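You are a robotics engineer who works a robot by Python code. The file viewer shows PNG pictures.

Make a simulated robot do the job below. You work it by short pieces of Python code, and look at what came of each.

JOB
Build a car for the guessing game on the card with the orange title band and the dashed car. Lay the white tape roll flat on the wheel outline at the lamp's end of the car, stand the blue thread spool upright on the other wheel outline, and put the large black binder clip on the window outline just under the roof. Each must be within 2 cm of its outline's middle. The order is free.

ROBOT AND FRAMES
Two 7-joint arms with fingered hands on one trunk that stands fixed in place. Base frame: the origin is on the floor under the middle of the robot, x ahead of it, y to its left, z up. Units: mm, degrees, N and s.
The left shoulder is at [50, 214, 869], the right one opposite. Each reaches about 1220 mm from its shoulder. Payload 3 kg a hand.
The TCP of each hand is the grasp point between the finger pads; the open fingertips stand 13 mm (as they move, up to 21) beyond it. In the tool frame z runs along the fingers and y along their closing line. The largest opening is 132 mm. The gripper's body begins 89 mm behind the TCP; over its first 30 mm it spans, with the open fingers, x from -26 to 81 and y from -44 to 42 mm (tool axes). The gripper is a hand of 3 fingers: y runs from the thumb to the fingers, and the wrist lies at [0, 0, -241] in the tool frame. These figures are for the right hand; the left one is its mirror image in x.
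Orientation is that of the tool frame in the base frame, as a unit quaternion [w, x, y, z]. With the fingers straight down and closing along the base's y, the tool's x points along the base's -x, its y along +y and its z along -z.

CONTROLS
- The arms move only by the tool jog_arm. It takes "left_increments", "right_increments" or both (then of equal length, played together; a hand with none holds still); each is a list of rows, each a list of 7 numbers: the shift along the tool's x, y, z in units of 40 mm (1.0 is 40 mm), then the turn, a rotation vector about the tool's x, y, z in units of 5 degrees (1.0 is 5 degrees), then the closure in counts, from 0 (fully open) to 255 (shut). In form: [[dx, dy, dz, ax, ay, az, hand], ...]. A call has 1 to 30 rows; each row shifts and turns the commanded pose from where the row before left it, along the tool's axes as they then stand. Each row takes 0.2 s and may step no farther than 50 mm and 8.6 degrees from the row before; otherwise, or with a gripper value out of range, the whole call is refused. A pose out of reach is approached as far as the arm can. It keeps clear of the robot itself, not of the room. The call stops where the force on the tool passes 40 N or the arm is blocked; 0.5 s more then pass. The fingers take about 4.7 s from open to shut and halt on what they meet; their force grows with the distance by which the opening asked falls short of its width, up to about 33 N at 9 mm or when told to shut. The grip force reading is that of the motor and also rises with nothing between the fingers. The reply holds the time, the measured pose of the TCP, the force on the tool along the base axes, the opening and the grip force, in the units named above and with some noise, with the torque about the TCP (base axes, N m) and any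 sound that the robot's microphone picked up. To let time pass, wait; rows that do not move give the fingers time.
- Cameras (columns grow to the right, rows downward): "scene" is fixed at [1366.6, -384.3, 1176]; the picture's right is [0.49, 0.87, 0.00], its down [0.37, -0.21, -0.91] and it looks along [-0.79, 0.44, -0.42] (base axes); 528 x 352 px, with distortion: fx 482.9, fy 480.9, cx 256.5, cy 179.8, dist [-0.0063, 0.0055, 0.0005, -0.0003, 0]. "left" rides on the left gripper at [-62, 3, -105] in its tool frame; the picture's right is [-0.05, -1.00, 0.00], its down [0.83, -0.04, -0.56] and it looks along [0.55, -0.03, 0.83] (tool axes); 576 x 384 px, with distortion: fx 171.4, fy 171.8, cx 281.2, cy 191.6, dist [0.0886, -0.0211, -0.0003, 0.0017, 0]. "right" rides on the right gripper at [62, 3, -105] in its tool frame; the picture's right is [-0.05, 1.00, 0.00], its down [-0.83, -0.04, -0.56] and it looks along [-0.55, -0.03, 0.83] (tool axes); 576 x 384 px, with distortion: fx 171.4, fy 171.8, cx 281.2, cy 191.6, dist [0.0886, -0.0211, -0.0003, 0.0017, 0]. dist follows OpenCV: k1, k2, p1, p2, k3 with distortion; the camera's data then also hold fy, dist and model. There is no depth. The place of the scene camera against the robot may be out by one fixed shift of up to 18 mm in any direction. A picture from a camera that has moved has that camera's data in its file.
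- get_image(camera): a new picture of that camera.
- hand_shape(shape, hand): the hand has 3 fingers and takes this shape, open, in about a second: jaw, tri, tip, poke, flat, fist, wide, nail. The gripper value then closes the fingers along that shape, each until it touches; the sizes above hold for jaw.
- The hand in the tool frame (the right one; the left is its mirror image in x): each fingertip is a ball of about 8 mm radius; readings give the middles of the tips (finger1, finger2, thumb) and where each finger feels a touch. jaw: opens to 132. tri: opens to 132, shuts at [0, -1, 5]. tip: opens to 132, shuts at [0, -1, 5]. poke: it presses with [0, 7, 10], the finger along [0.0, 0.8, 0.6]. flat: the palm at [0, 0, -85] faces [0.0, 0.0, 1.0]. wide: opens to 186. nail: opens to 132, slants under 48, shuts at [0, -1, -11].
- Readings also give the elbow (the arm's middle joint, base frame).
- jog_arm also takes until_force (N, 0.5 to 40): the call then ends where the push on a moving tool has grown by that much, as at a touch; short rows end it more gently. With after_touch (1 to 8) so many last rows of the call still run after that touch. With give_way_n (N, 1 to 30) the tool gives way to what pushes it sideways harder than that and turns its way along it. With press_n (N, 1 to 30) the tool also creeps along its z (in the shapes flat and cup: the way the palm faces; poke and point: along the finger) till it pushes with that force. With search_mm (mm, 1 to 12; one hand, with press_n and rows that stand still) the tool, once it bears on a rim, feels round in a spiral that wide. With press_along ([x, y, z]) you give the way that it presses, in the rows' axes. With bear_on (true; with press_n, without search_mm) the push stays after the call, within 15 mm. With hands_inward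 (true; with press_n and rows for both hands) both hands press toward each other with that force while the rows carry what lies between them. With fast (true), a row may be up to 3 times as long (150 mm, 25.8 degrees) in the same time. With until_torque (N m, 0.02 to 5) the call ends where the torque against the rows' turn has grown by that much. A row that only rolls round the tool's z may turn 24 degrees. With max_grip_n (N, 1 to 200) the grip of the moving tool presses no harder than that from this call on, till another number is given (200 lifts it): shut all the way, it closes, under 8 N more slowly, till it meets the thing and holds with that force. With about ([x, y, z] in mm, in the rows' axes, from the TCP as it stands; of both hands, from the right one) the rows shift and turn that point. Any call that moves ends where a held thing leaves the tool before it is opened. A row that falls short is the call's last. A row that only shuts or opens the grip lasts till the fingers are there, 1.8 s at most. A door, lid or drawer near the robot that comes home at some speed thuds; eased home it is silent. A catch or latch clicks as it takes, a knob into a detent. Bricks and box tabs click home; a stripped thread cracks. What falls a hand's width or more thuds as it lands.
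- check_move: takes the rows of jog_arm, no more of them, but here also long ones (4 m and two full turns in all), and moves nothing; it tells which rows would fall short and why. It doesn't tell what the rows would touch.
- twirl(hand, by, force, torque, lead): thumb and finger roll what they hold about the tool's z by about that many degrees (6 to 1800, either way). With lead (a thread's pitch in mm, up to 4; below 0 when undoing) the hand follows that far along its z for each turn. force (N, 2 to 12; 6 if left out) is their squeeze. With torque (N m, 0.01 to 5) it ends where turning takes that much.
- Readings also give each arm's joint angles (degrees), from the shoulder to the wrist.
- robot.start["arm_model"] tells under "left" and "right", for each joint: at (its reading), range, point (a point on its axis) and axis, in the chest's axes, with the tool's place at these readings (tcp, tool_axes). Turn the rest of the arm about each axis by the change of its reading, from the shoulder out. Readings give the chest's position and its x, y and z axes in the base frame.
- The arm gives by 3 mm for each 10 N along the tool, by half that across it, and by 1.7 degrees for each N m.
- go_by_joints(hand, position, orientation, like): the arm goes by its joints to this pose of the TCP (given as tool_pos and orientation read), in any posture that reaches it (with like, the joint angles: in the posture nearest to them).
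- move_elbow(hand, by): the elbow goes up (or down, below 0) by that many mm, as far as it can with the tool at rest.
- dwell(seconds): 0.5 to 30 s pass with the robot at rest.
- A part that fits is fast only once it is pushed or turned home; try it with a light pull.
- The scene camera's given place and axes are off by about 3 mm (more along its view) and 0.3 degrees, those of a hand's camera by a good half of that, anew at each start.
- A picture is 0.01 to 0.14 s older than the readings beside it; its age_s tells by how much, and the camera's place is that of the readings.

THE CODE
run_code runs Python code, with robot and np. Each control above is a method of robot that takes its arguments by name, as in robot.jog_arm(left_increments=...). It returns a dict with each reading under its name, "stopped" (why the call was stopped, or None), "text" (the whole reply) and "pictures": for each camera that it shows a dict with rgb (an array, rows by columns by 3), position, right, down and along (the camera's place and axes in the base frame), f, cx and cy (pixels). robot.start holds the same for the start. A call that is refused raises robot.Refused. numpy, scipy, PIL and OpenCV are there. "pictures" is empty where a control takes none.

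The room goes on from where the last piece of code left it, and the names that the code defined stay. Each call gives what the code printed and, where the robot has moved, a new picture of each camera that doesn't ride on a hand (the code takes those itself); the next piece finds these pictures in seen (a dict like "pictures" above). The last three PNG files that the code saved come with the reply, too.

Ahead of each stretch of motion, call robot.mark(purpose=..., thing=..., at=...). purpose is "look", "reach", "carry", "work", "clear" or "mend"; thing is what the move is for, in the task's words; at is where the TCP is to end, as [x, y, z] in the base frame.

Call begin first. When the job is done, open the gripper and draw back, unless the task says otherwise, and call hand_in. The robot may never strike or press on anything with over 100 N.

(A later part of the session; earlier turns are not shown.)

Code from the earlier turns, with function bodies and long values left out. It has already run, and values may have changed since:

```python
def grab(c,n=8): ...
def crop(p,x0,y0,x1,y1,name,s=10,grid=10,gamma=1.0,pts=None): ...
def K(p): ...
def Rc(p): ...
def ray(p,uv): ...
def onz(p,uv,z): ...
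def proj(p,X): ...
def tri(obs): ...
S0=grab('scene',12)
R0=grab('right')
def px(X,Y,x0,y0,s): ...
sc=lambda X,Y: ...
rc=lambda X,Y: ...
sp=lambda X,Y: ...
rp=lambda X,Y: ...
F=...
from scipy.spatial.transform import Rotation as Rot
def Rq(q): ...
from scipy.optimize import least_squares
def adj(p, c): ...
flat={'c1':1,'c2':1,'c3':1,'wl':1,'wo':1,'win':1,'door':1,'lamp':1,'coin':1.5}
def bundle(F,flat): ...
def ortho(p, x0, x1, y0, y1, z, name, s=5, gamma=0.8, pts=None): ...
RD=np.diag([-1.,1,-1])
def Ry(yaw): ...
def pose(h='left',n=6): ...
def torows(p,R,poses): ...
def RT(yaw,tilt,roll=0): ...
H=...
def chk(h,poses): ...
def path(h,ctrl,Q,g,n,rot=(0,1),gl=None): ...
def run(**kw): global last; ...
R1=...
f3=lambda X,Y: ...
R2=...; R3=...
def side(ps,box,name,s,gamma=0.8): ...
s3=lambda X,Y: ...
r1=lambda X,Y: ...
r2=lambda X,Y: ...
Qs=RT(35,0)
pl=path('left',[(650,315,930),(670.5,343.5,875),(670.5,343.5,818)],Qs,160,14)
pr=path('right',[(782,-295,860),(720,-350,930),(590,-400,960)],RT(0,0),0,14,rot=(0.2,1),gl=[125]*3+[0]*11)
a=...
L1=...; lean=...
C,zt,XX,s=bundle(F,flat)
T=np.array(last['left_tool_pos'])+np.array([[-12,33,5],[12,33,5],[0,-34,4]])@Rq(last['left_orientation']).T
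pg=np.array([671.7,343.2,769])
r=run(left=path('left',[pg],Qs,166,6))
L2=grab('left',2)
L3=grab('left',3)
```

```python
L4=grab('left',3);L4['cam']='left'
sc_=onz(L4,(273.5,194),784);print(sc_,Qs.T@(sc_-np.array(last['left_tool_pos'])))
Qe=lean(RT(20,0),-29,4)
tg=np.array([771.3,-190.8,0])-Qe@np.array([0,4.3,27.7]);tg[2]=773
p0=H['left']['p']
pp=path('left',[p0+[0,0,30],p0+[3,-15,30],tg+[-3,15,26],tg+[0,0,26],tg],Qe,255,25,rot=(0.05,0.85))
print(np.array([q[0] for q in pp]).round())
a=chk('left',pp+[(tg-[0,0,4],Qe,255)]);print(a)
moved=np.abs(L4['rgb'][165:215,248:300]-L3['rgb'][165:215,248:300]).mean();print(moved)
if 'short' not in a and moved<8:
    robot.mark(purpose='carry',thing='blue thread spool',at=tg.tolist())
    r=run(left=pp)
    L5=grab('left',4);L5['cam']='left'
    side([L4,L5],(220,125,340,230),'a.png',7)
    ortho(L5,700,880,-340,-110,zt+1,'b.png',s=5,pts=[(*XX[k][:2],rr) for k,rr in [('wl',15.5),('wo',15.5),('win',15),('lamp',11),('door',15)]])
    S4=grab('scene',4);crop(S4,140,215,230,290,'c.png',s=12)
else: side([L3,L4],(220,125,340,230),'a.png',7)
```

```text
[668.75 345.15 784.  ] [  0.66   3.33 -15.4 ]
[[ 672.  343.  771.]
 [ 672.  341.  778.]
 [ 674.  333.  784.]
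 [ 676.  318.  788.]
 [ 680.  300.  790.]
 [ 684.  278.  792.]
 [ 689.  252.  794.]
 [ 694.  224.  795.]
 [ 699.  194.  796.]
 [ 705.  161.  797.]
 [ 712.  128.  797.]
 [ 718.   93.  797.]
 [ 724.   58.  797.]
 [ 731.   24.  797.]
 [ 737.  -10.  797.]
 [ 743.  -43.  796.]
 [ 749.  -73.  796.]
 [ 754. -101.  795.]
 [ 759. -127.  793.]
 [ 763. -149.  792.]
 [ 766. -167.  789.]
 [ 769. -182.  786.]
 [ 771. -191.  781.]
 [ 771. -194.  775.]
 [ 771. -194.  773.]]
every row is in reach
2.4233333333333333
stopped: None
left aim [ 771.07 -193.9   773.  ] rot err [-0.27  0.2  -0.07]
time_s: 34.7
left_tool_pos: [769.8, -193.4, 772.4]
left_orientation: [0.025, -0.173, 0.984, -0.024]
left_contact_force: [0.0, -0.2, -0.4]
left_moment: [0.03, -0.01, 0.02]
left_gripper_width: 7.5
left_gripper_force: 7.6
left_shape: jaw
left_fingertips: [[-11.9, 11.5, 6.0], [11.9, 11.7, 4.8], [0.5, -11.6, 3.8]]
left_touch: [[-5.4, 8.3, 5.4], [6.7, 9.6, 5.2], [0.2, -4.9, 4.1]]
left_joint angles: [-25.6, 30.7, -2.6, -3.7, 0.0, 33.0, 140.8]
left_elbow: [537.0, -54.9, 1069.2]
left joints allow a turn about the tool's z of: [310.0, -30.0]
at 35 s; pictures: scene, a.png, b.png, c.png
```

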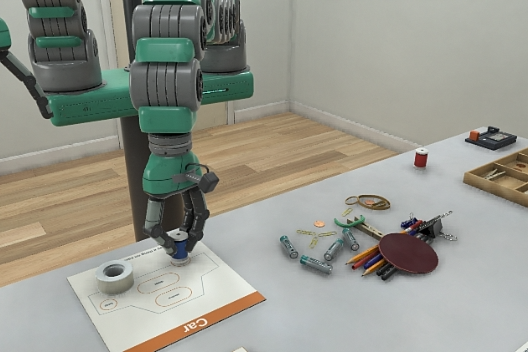

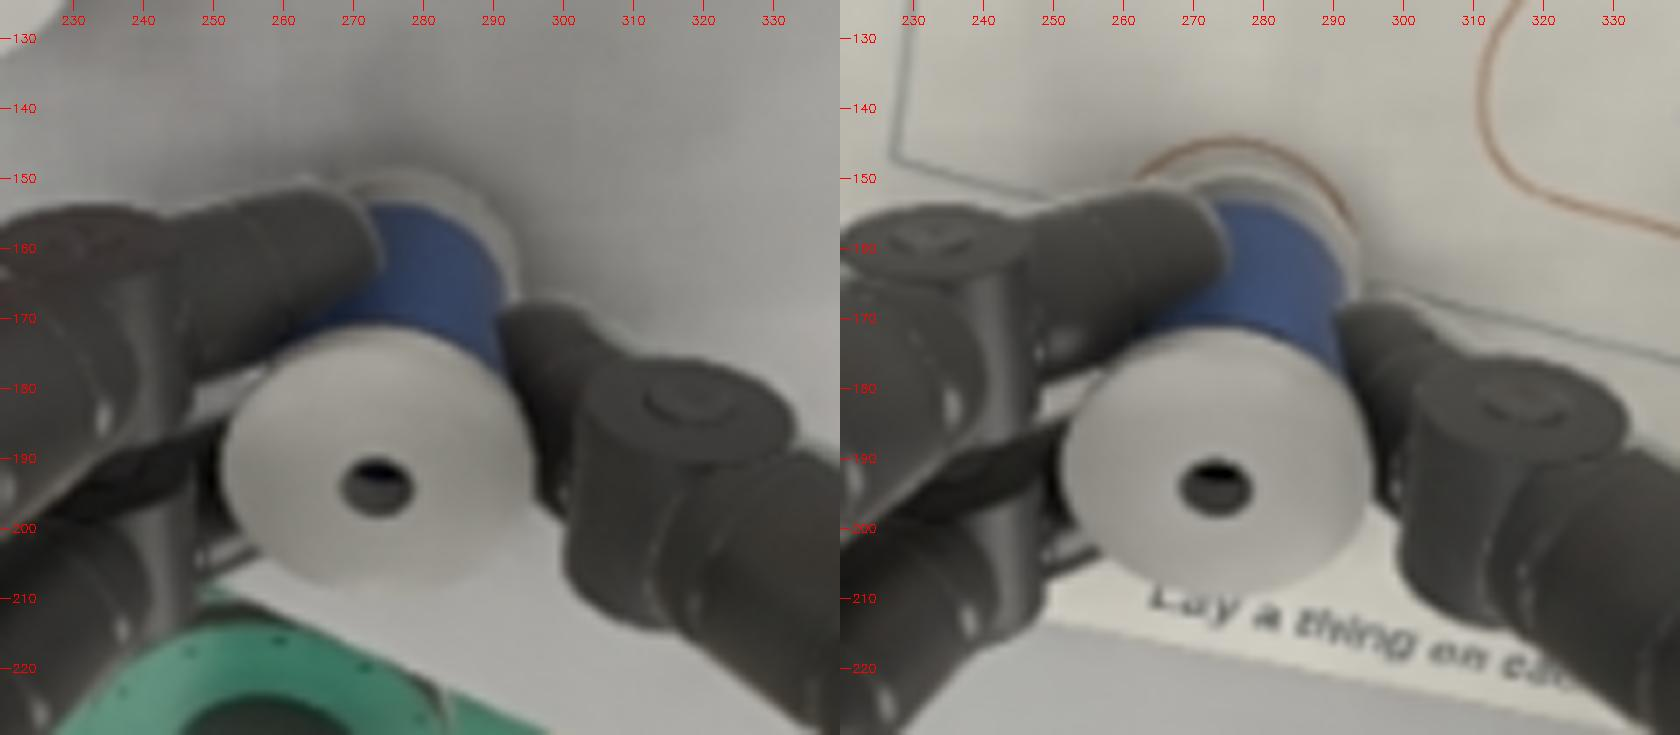

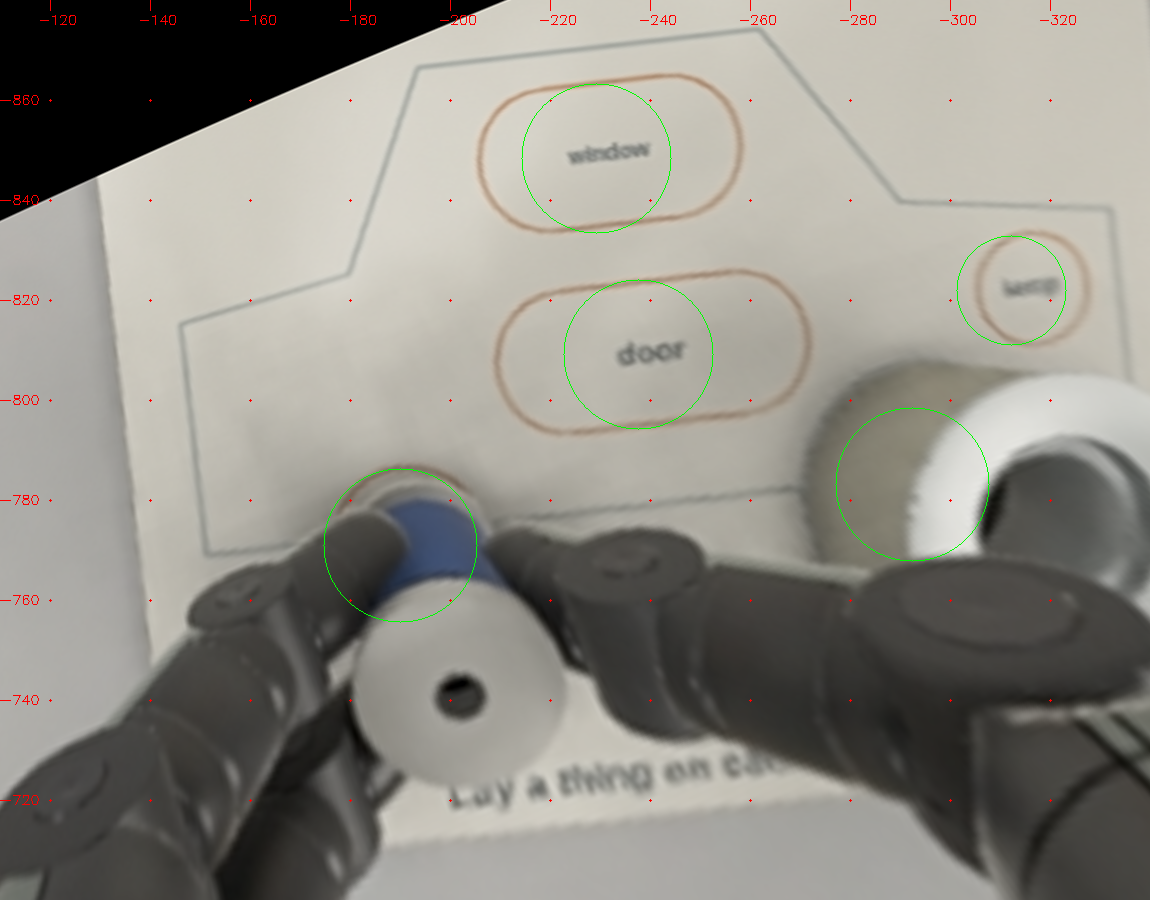

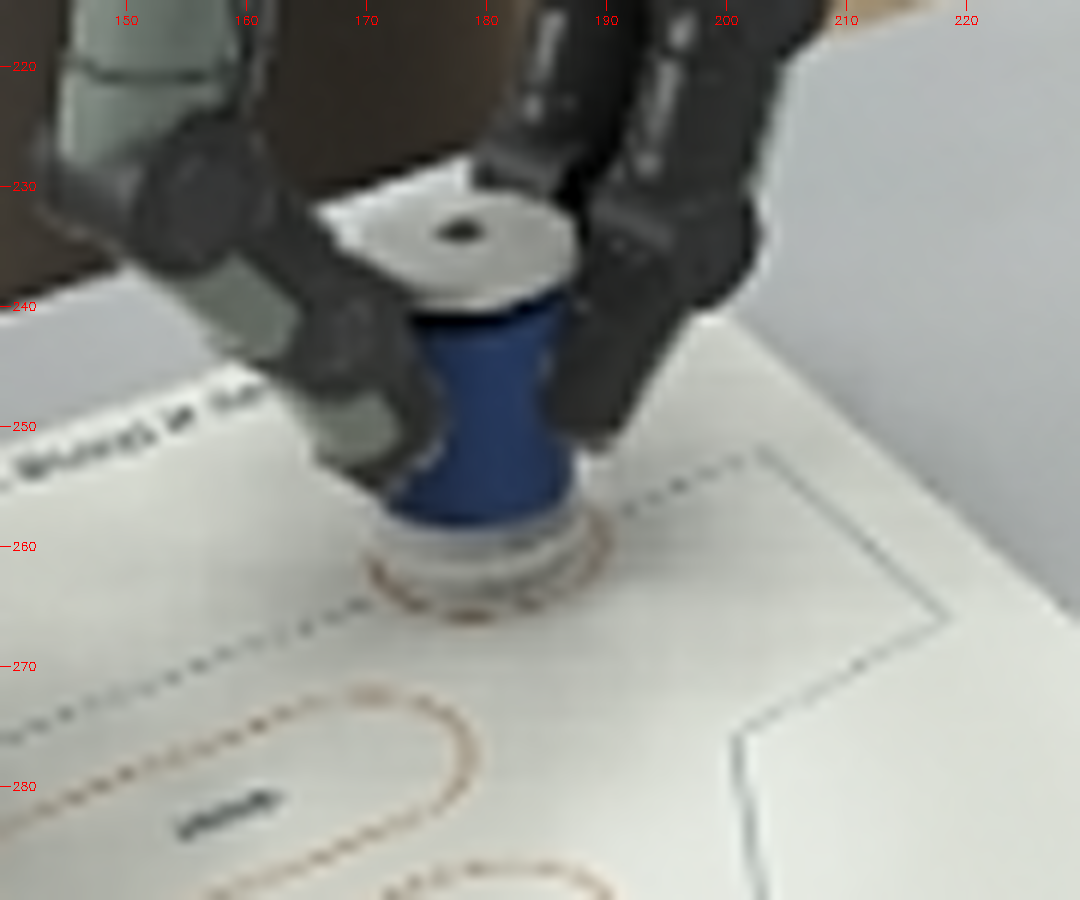

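```python
p1=H['left']['p']+[0.8,0,-2.3]
robot.mark(purpose='carry',thing='blue thread spool',at=p1.tolist())
run(left=[(p1,Qe,255)])
robot.mark(purpose='clear',thing='blue thread spool',at=p1.tolist())
r=run(left=[(p1,Qe,160)])
L6=grab('left',3);L6['cam']='left'
side([L5,L6],(220,125,340,230),'a.png',7)
def RC(yaw,tilt,roll): return Rot.from_euler('ZXY',[yaw,roll,-tilt],degrees=True).as_matrix()@RD
Qc=RC(28.4,23,-6.5);print(Qc)
pc=np.array([898.5,213.5,754])
ph=pc-Qc[:,2]*20+[0,0,62];print(ph)
pp=path('left',[p1+[-4,2,95],p1+[0,10,125],ph+[-25,-60,45],ph],Qc,160,18,rot=(0.04,0.95),gl=[160]*4+[0]*14)
print(np.array([q[0] for q in pp]).round())
print(chk('left',pp+[(pc-Qc[:,2]*4.5,Qc,0)]))
```

```text
stopped: None
left aim [ 771.87 -193.9   770.7 ] rot err [-0.16  0.22  0.16]
time_s: 35.2
left_tool_pos: [772.4, -193.6, 771.4]
left_orientation: [0.025, -0.175, 0.984, -0.023]
left_contact_force: [-0.3, 0.3, 1.7]
left_moment: [0.02, -0.01, 0.0]
left_gripper_width: 7.5
left_gripper_force: 8.2
left_shape: jaw
left_fingertips: [[-11.9, 11.5, 6.0], [11.9, 11.7, 4.8], [0.5, -11.6, 3.8]]
left_touch: [[-5.5, 7.8, 4.8], [7.2, 9.2, 5.0], [0.5, -5.5, 4.0]]
left_joint angles: [-25.8, 31.1, -2.5, -4.3, -0.1, 33.4, 140.7]
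left_elbow: [536.3, -57.7, 1062.7]
left joints allow a turn about the tool's z of: [310.0, -30.0]
stopped: None
left aim [ 771.87 -193.9   770.7 ] rot err [-0.16  0.22  0.16]
time_s: 36.7
left_tool_pos: [772.3, -193.7, 770.9]
left_orientation: [0.025, -0.175, 0.984, -0.023]
left_contact_force: [-0.3, 0.3, 0.1]
left_mean force: [0.08, -0.06, 0.28]
left_moment: [0.0, 0.02, -0.01]
left_gripper_width: 48.0
left_gripper_force: 0.0
left_shape: jaw
left_fingertips: [[-12.1, 32.8, 6.4], [11.9, 32.3, 5.1], [-0.3, -34.6, 4.2]]
left_joint angles: [-25.8, 31.0, -2.5, -4.3, -0.1, 33.3, 140.8]
left_elbow: [539.1, -57.7, 1065.5]
left joints allow a turn about the tool's z of: [310.0, -30.0]
[[-0.79 -0.47  0.39]
 [-0.48  0.87  0.09]
 [-0.39 -0.11 -0.91]]
[890.63 211.62 834.29]
[[ 772. -194.  774.]
 [ 771. -193.  785.]
 [ 771. -192.  803.]
 [ 772. -185.  827.]
 [ 777. -165.  849.]
 [ 786. -134.  863.]
 [ 796.  -98.  870.]
 [ 807.  -58.  874.]
 [ 819.  -18.  874.]
 [ 831.   23.  873.]
 [ 843.   63.  870.]
 [ 854.  100.  865.]
 [ 864.  133.  860.]
 [ 873.  161.  854.]
 [ 880.  183.  847.]
 [ 886.  199.  841.]
 [ 889.  209.  836.]
 [ 891.  212.  834.]]
every row is in reach
at 37 s; pictures: scene, a.png
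```

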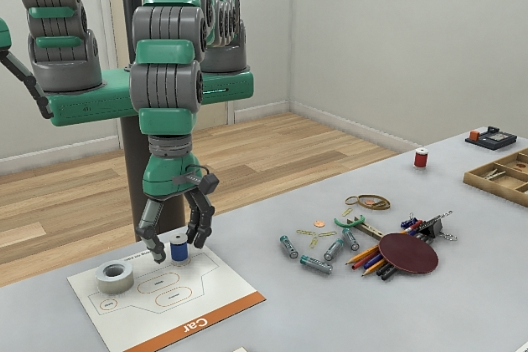

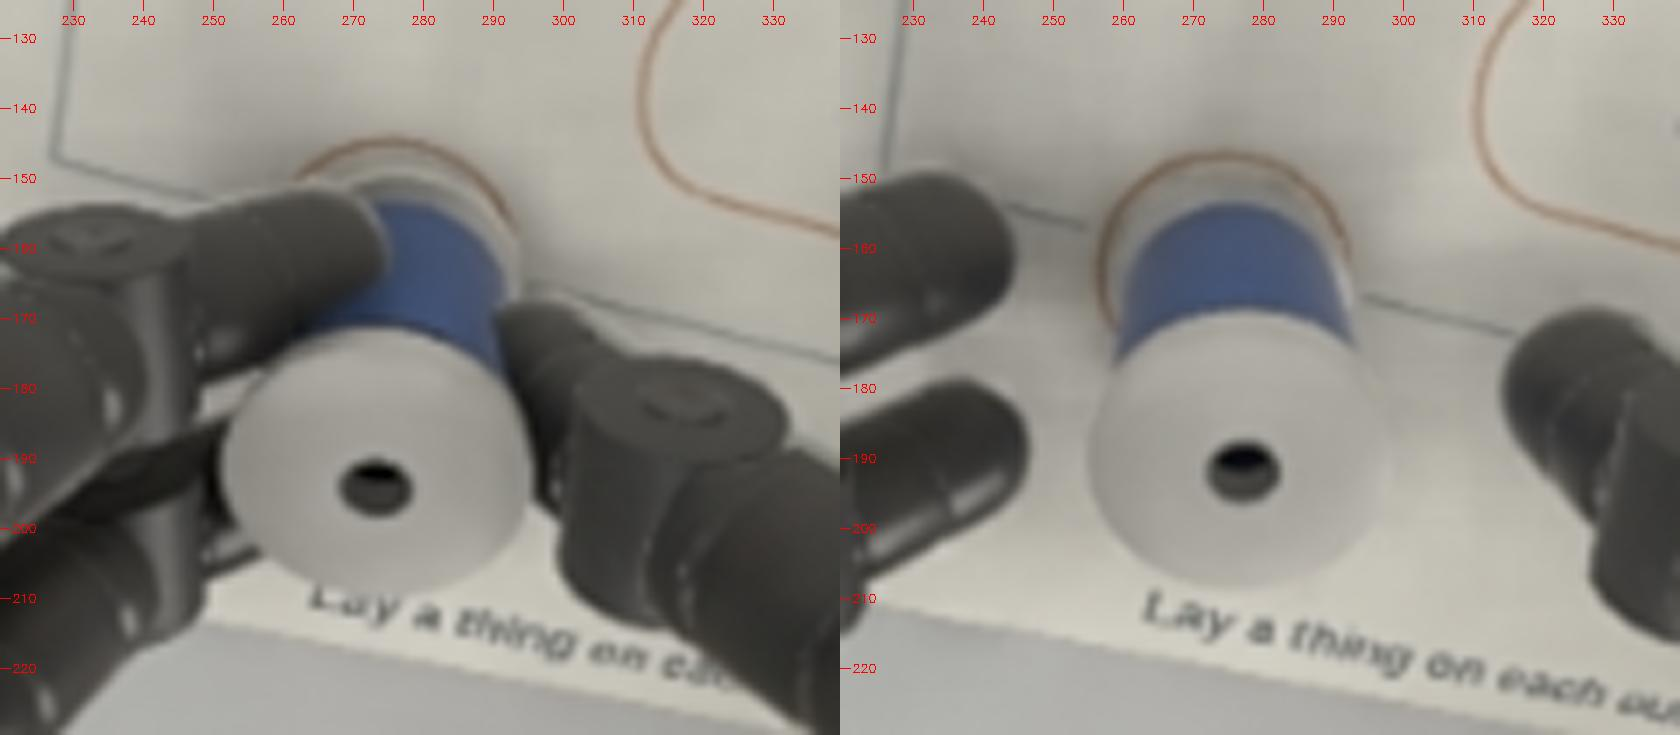

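```python
pu=p1+[0,3,55]
pp=path('left',[p1+[-2,1,35],pu],lean(RT(21,0),-20,7),160,6,rot=(0.1,1))
a=chk('left',pp);print(a)
if 'short' not in a:
    robot.mark(purpose='clear',thing='blue thread spool',at=pu.tolist())
    r=run(left=pp)
    robot.mark(purpose='reach',thing='large black binder clip',at=[890,210,805])
    r=robot.hand_shape(shape='tip',hand='left');print(r['text'])
    L7=grab('left',3);L7['cam']='left'
    crop(L7,0,0,576,384,'a.png',s=3,grid=50)
```

```text
every row is in reach
stopped: None
left aim [ 771.87 -190.9   825.7 ] rot err [-0.02  0.18 -0.23]
time_s: 38.2
left_tool_pos: [773.7, -190.5, 824.8]
left_orientation: [0.051, -0.18, 0.982, -0.031]
left_contact_force: [-0.8, 0.2, -0.4]
left_moment: [0.03, 0.02, -0.02]
left_gripper_width: 48.4
left_gripper_force: 0.0
left_shape: jaw
left_fingertips: [[-12.1, 32.8, 6.4], [11.9, 32.3, 5.1], [-0.3, -34.6, 4.2]]
left_joint angles: [-24.9, 27.1, -3.2, 0.1, -0.2, 30.5, 142.0]
left_elbow: [526.5, -49.5, 1135.5]
left joints allow a turn about the tool's z of: [310.0, -30.0]
time_s: 39.1
left_tool_pos: [773.6, -190.5, 824.7]
left_orientation: [0.05, -0.18, 0.982, -0.031]
left_contact_force: [0.1, 0.7, -0.4]
left_moment: [0.01, 0.02, -0.01]
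left_gripper_width: 130.8
left_gripper_force: 0.1
left_shape: tip
left_fingertips: [[-11.4, 72.1, 5.0], [11.8, 72.8, 5.4], [0.5, -72.6, 4.9]]
left_joint angles: [-25.0, 27.1, -3.2, 0.1, -0.2, 30.6, 142.0]
left_elbow: [526.5, -49.5, 1135.5]
right_tool_pos: [591.7, -399.6, 958.2]
right_orientation: [-0.001, -0.002, 1.0, -0.001]
right_contact_force: [0.5, 0.4, -0.7]
right_moment: [-0.06, 0.01, 0.0]
right_gripper_width: 131.9
right_gripper_force: 0.0
right_shape: jaw
right_fingertips: [[12.6, 74.0, 5.6], [-11.6, 74.6, 5.2], [-0.3, -76.0, 4.4]]
right_joint angles: [18.9, 9.9, 0.0, 20.2, -0.2, 23.2, -109.1]
right_elbow: [386.3, -329.0, 1370.4]
chest position: [-0.2, 0.5, 953.5]
chest axes: [[1.0, 0.0, 0.0], [0.0, 1.0, 0.0], [0.0, 0.0, 1.0]]
at 39 s; pictures: scene, a.png
```

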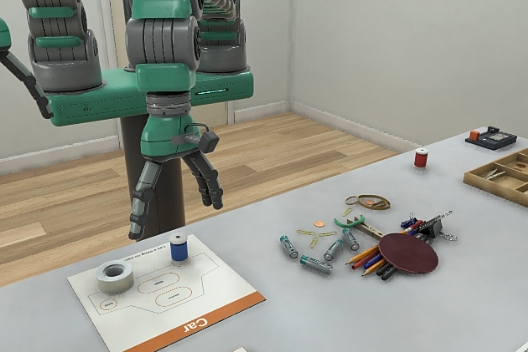

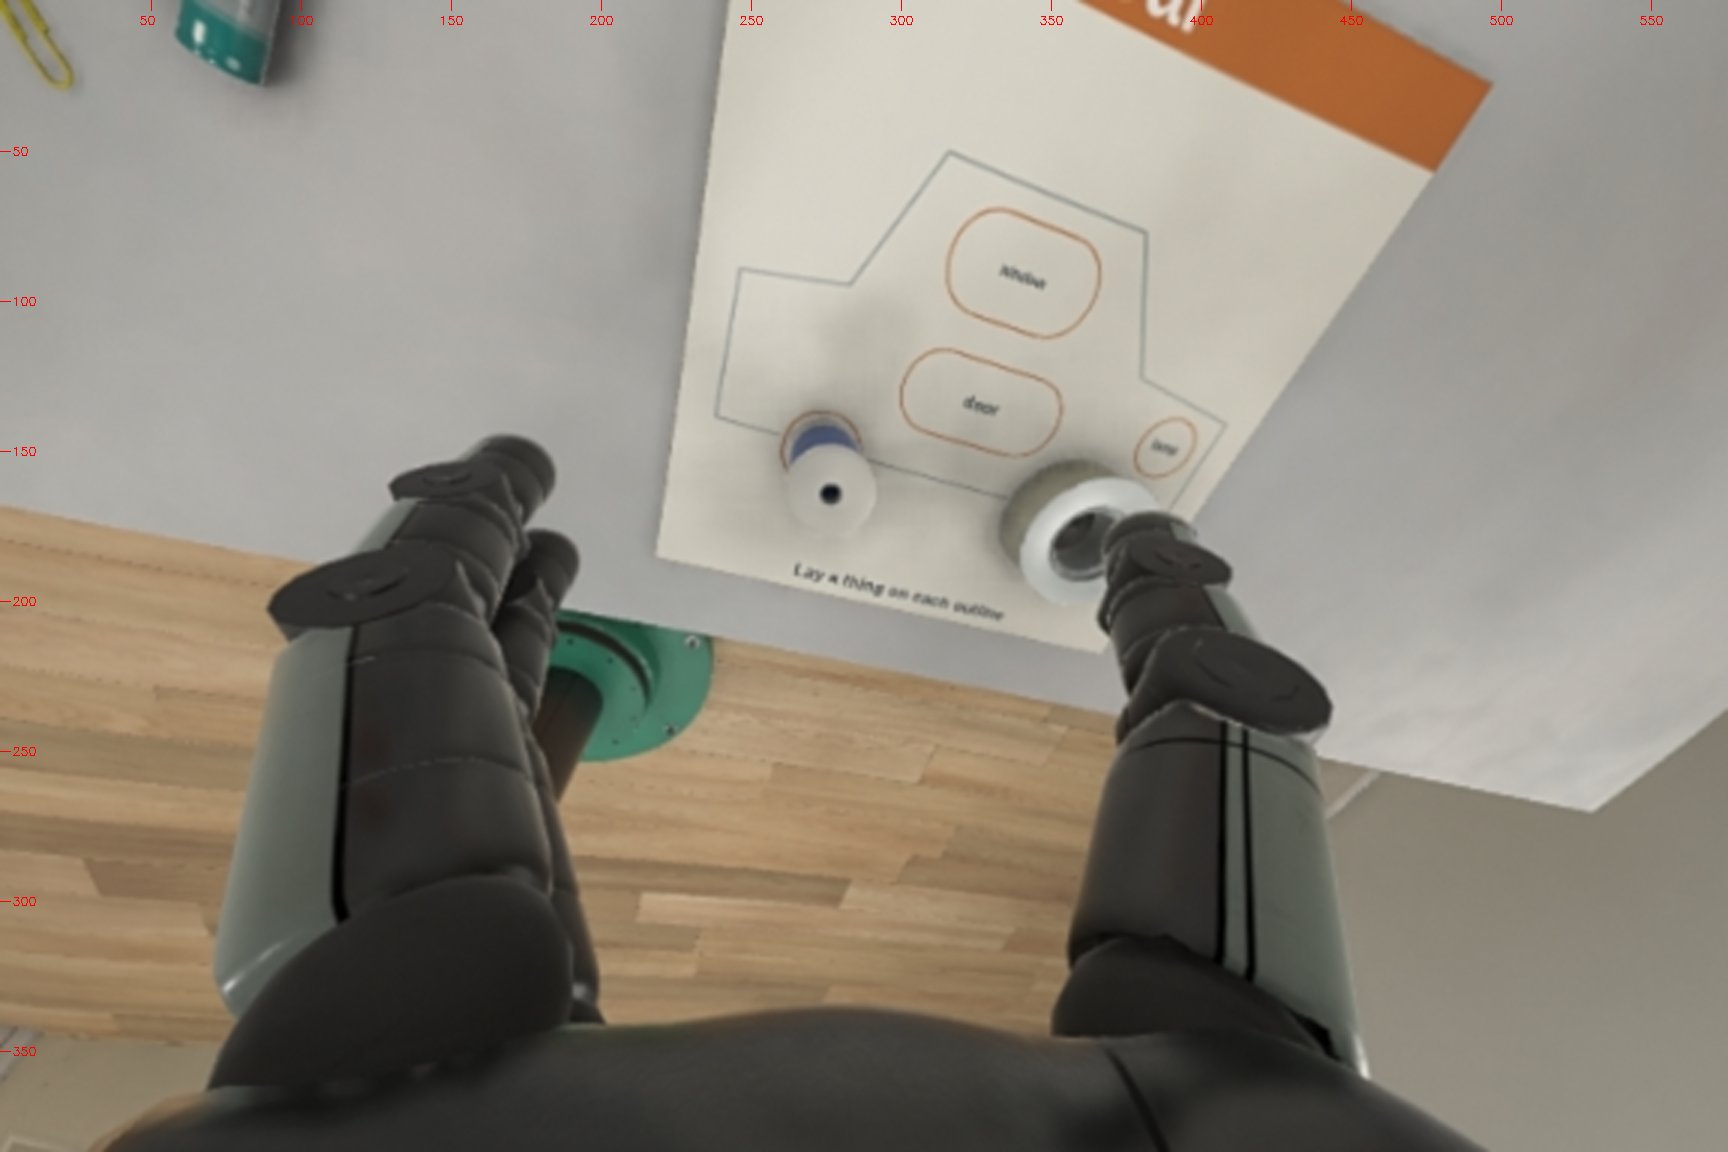

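```python
Qc=RC(28.4,22,-3)
ph=np.array([887,207,808.])
p0=H['left']['p']
pp=path('left',[p0+[5,50,45],ph+[-20,-70,55],ph],Qc,128,16,rot=(0,0.9))
print(np.array([q[0] for q in pp]).round())
a=chk('left',pp+[([893,210,761],Qc,128)]);print(a)
if 'short' not in a:
    robot.mark(purpose='reach',thing='large black binder clip',at=ph.tolist())
    r=run(left=pp)
    L8=grab('left',10);L8['cam']='left'
    crop(L8,0,0,576,384,'a.png',s=3,grid=50)
    crop(L8,215,85,365,205,'b.png',s=9,gamma=0.55)
    S5=grab('scene',8);S5['cam']='scene';crop(S5,375,150,475,260,'c.png',s=10,gamma=0.7)
```

```text
[[ 772. -188.  828.]
 [ 774. -177.  834.]
 [ 778. -159.  841.]
 [ 785. -134.  847.]
 [ 793. -103.  851.]
 [ 803.  -68.  854.]
 [ 815.  -30.  855.]
 [ 827.   10.  854.]
 [ 839.   50.  851.]
 [ 851.   88.  846.]
 [ 861.  122.  840.]
 [ 871.  152.  833.]
 [ 878.  177.  825.]
 [ 883.  194.  817.]
 [ 886.  204.  810.]
 [ 887.  207.  808.]]
every row is in reach
stopped: None
left aim [887. 207. 808.] rot err [-0.03  0.13  0.06]
time_s: 42.7
left_tool_pos: [887.4, 207.9, 807.1]
left_orientation: [0.19, -0.246, 0.95, 0.022]
left_contact_force: [-1.0, -0.7, -0.5]
left_moment: [0.04, 0.02, 0.0]
left_gripper_width: 65.6
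left_gripper_force: 0.2
left_shape: tip
left_fingertips: [[-11.8, 40.0, 4.6], [12.5, 41.2, 5.1], [0.0, -42.2, 3.6]]
left_joint angles: [-8.9, 22.0, 3.7, 10.6, -14.4, 17.2, 127.7]
left_elbow: [561.8, 173.6, 1178.2]
left joints allow a turn about the tool's z of: [310.0, -60.0]
at 43 s; pictures: scene, a.png, b.png, c.png
```

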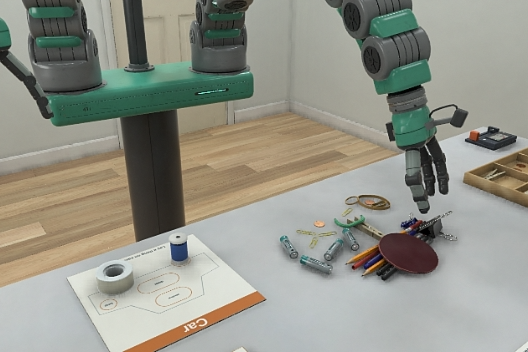

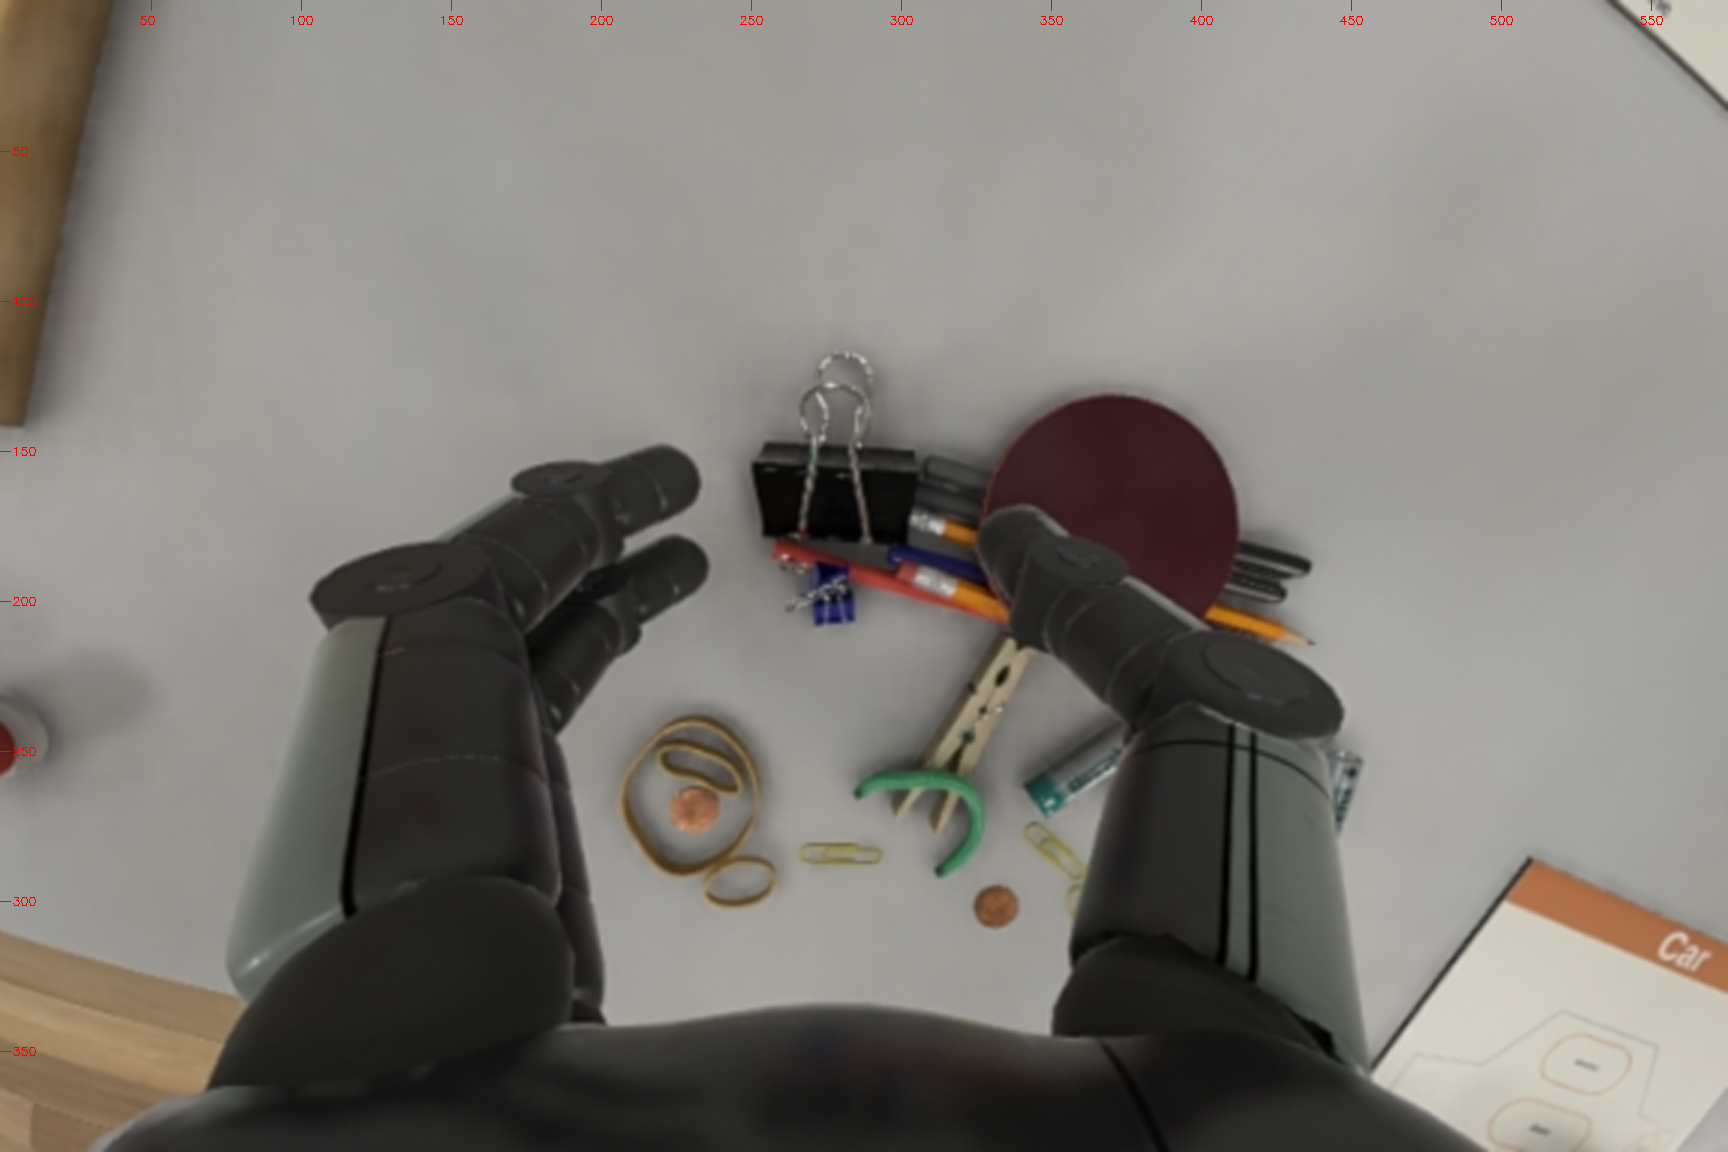

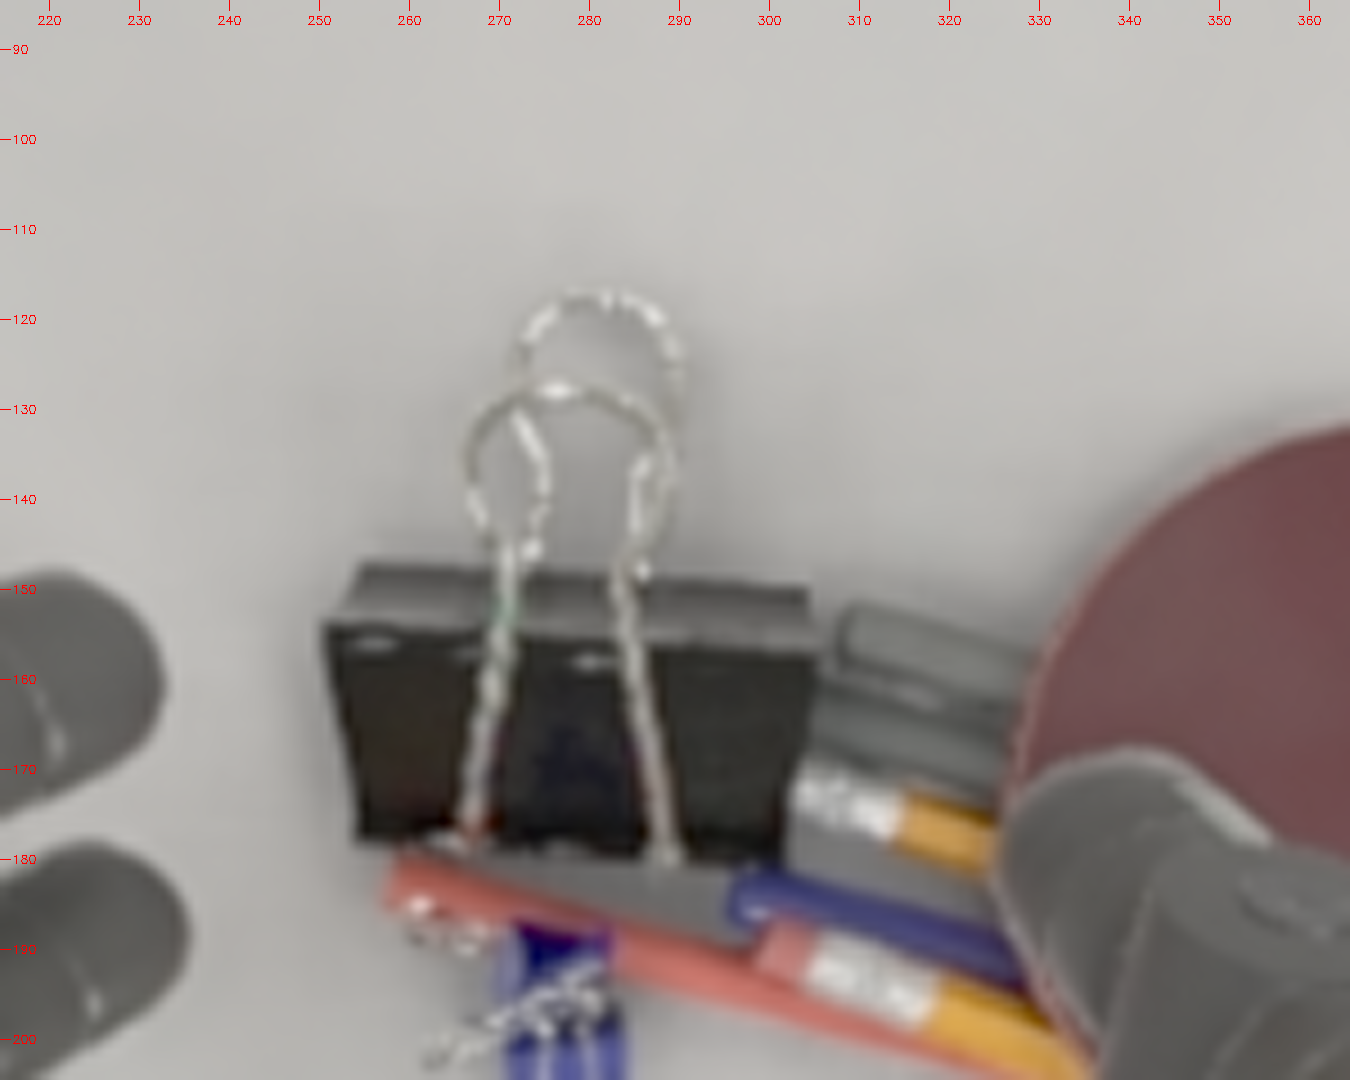

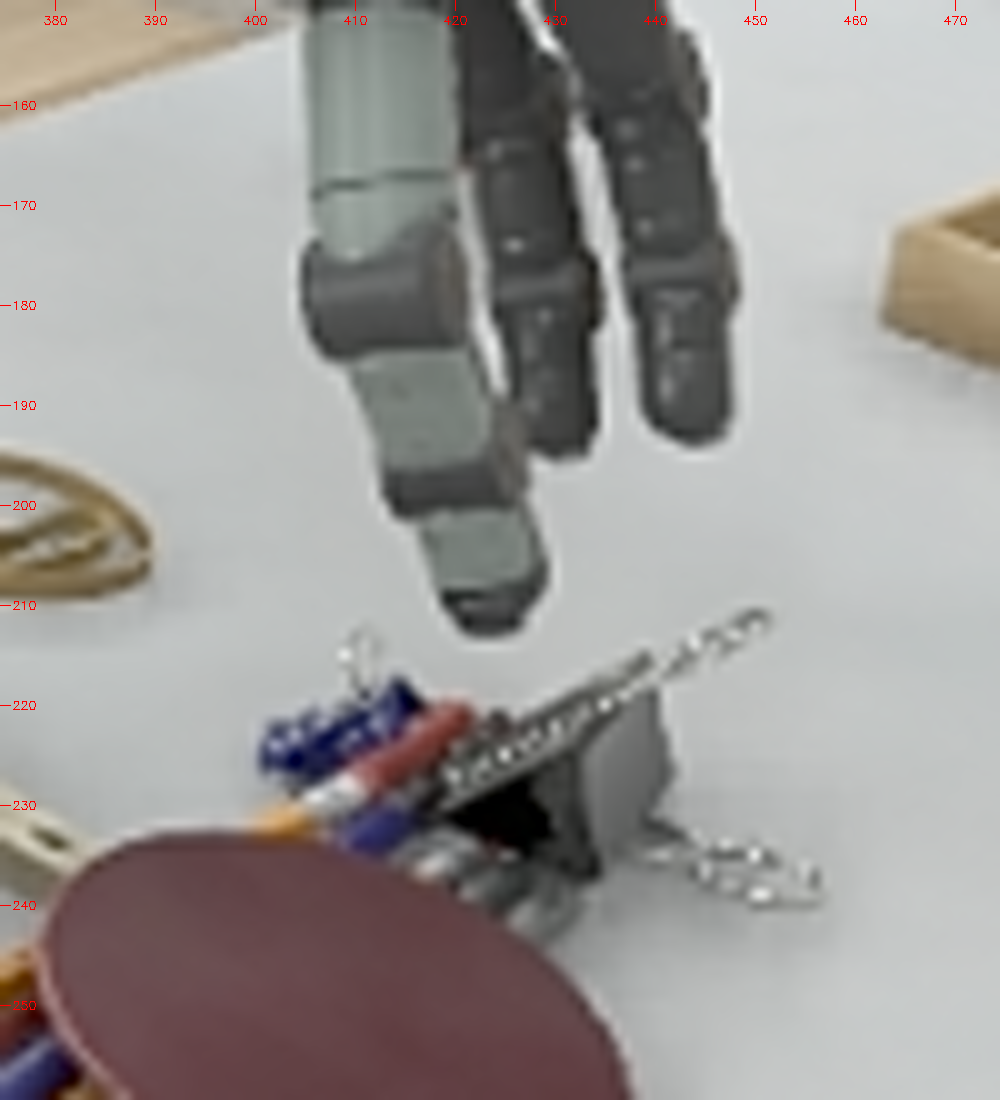

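```python
l8=lambda X,Y:px(X,Y,215,85,9)
G={k:list(F[k]) for k in ['A','B','Hu','M1','M2','eras','pt1']}
G['coin']=[o for o in F['coin'] if o[0] is not L1]+[(L8,f3(694,809))]
G['pclip']=[o for o in F['pclip'] if o[0] is not L1]+[(L8,f3(841,854))]
G['A'].append((L8,l8(818,657)));G['B'].append((L8,l8(322,624)));G['Hu'].append((L8,l8(572,390)))
G['M1'].append((L8,l8(784,872)));G['M2'].append((L8,l8(355,841)));G['eras'].append((L8,l8(765,945)));G['pt1'].append((L8,f3(1317,643)))
G['A2']=[(S0,s3(880,722)),(L8,l8(808,590))];G['B2']=[(S0,s3(1045,490)),(L8,l8(360,563))];G['Hl']=[(S0,s3(1360,755)),(L8,l8(608,298))]
G['c3']=[(S0,F['c3'][0][1]),(L8,f3(1531,858))]
pics=[S0,R0,R1,R2,R3,L8];idx=lambda p:[i for i,q in enumerate(pics) if q is p][0]
ks=list(G);X0=np.array([tri(G[k])[0] for k in ks])
Pm=np.array(last['left_tool_pos']);Rm=Rq(last['left_orientation'])
T=Pm+np.array([[-12,40.6,5],[12,40.6,5],[0,-41.8,4]])@Rm.T
s5=lambda X,Y:px(X,Y,375,150,10)
tobs=[(L8,T[0],l8(62,680)),(L8,T[1],l8(100,935)),(L8,T[2],l8(1105,852)),(S0,T[0],s5(690,400)),(S0,T[1],s5(556,416)),(S0,T[2],s5(495,585))]
def res(x):
    Cc=x[:36].reshape(6,6);X=x[37:].reshape(-1,3);PA=[adj(p,c) for p,c in zip(pics,Cc)]
    r=list(Cc[0,:3]/10)+list(Cc[0,3:]/.3)+list((Cc[1:,:3]/2).ravel())+list((Cc[1:,3:]/.3).ravel())+list((Cc[3]-Cc[4])/.1)+list((Cc[2]-Cc[3])/[1,1,1,.2,.2,.2])
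    for k,Xk in zip(ks,X):
        for p,uv in G[k]: r+=list((proj(PA[idx(p)],Xk)[0]-uv)/0.5)
        if k in flat: r.append((Xk[2]-x[36]-flat[k])/0.3)
    for p,W,uv in tobs: r+=list((proj(PA[idx(p)],W)[0]-uv)/0.6)
    return np.array(r)
s=least_squares(res,np.r_[np.zeros(36),741,X0.ravel()],loss='soft_l1');Y=dict(zip(ks,s.x[37:].reshape(-1,3)))
print(s.cost,s.x[36]);print(s.x[:36].reshape(6,6))
ax=(Y['B']-Y['A'])+(Y['B2']-Y['A2'])+(Y['M2']-Y['M1']);print(np.linalg.norm(ax)/3);ax/=np.linalg.norm(ax)
yawc=np.degrees(np.arctan2(ax[1],ax[0]))-90;print(yawc,np.degrees(np.arcsin(ax[2])))
U=np.array([np.cos(np.radians(yawc)),np.sin(np.radians(yawc)),0]);V=np.array([-U[1],U[0],0]);O=(Y['M1']+Y['M2'])/2
for k,v in Y.items(): print(k,v,'uvz',np.array([(v-O)@U,(v-O)@V,v[2]]))
L8a=adj(L8,s.x[30:36])
for nm,uv,z in [('coaster rim',l8(1005,790),757),('red pen end',l8(395,875),746),('grey pen end',l8(840,630),746),('blue pen end',l8(730,895),746)]:
    v=onz(L8a,uv,z);print(nm,v,np.array([(v-O)@U,(v-O)@V]))
print(O,Pm)
```

```text
70.44510112139326 739.5925228964124
[[-1.07  7.4  -0.97  0.18  0.18  0.29]
 [ 0.1   0.62 -0.51  0.12 -0.09 -0.2 ]
 [ 0.44  1.94 -1.95 -0.03  0.08  0.03]
 [ 0.47  1.34 -1.19 -0.02  0.07 -0.03]
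 [ 0.47  1.35 -1.19 -0.    0.08 -0.05]
 [-0.34  0.62  0.82 -0.17  0.1  -0.14]]
50.30571033730224
27.726548322814608 -6.470504176486337
A [913.5  193.96 770.  ] uvz [ 23.69 -22.7  770.  ]
B [890.1  238.27 763.76] uvz [ 23.59  27.41 763.76]
Hu [919.   227.39 789.  ] uvz [ 44.12   4.34 789.  ]
M1 [893.42 181.16 751.28] uvz [ -0.04 -24.69 751.28]
M2 [870.51 224.9  745.46] uvz [  0.04  24.69 745.46]
eras [885.04 179.19 755.03] uvz [ -8.37 -22.53 755.03]
pt1 [915.43  14.94 751.77] uvz [ -57.88 -182.07  751.77]
coin [762.15 194.48 741.06] uvz [-110.04   48.18  741.06]
pclip [772.54 132.55 740.43] uvz [-129.65  -11.47  740.43]
A2 [921.1  195.06 748.8 ] uvz [ 30.93 -25.26 748.8 ]
B2 [897.63 239.74 743.86] uvz [ 30.95  25.2  743.86]
Hl [936.1  230.16 743.62] uvz [ 60.54  -1.17 743.62]
c3 [ 913.3  -119.48  740.59] uvz [-122.31 -300.05  740.59]
coaster rim [913.34 165.73 757.  ] [ 10.42 -47.62]
red pen end [869.03 218.99 746.  ] [-4.03 20.15]
grey pen end [919.66 189.02 746.  ] [ 26.85 -29.94]
blue pen end [887.12 183.56 746.  ] [ -4.49 -19.63]
[881.96 203.03 748.37] [887.4 207.9 807.1]
at 43 s; pictures: none, as the robot has not moved
```

```python
Qc=RC(27.8,22,-3.2)
bias=H['left']['p']-Pm;print(bias)
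mid=O+U*15.3+V*3.0;mid[2]=756.4
pg=mid-Qc[:,2]*4.6+bias*0.5;print(pg)
pp=path('left',[pg+[-1,-0.5,28],pg],Qc,135,8,rot=(0,0.5))
robot.mark(purpose='reach',thing='large black binder clip',at=pg.tolist())
r=run(left=pp,until_force=3)
L9=grab('left',8);L9['cam']='left'
crop(L9,205,105,365,235,'a.png',s=8,gamma=0.55,pts=proj(adj(L9,s.x[30:36]),[Y[k] for k in ['A','B','A2','B2','M1','M2']]))
S6=grab('scene',8);S6['cam']='scene';crop(S6,390,190,470,260,'b.png',s=14,gamma=0.6)
T=np.array(r['left_tool_pos'])+np.array(r['left_fingertips'])@Rq(r['left_orientation']).T
print(np.c_[(T-O)@U,(T-O)@V,T[:,2]])
```

```text
[-0.4 -0.9  0.9]
[892.28 211.76 761.11]
stopped: None
left aim [892.28 211.76 761.11] rot err [0.25 0.28 0.06]
time_s: 45.1
left_tool_pos: [891.2, 211.9, 761.5]
left_orientation: [0.19, -0.241, 0.952, 0.022]
left_contact_force: [-0.3, 0.1, 2.7]
left_moment: [0.1, 0.06, -0.01]
left_gripper_width: 62.2
left_gripper_force: 0.1
left_shape: tip
left_fingertips: [[-11.1, 39.1, 5.6], [11.8, 39.2, 4.6], [0.2, -40.0, 4.0]]
left_touch: [-, [15.8, 39.9, 13.5], -]
left_joint angles: [-8.8, 23.4, 3.9, 10.6, -14.4, 15.9, 127.3]
left_elbow: [571.6, 179.9, 1145.9]
left joints allow a turn about the tool's z of: [310.0, -60.0]
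[[ 24.6   42.58 758.5 ]
 [  2.97  42.25 750.9 ]
 [ 13.7  -36.58 759.7 ]]
at 45 s; pictures: scene, a.png, b.png
```

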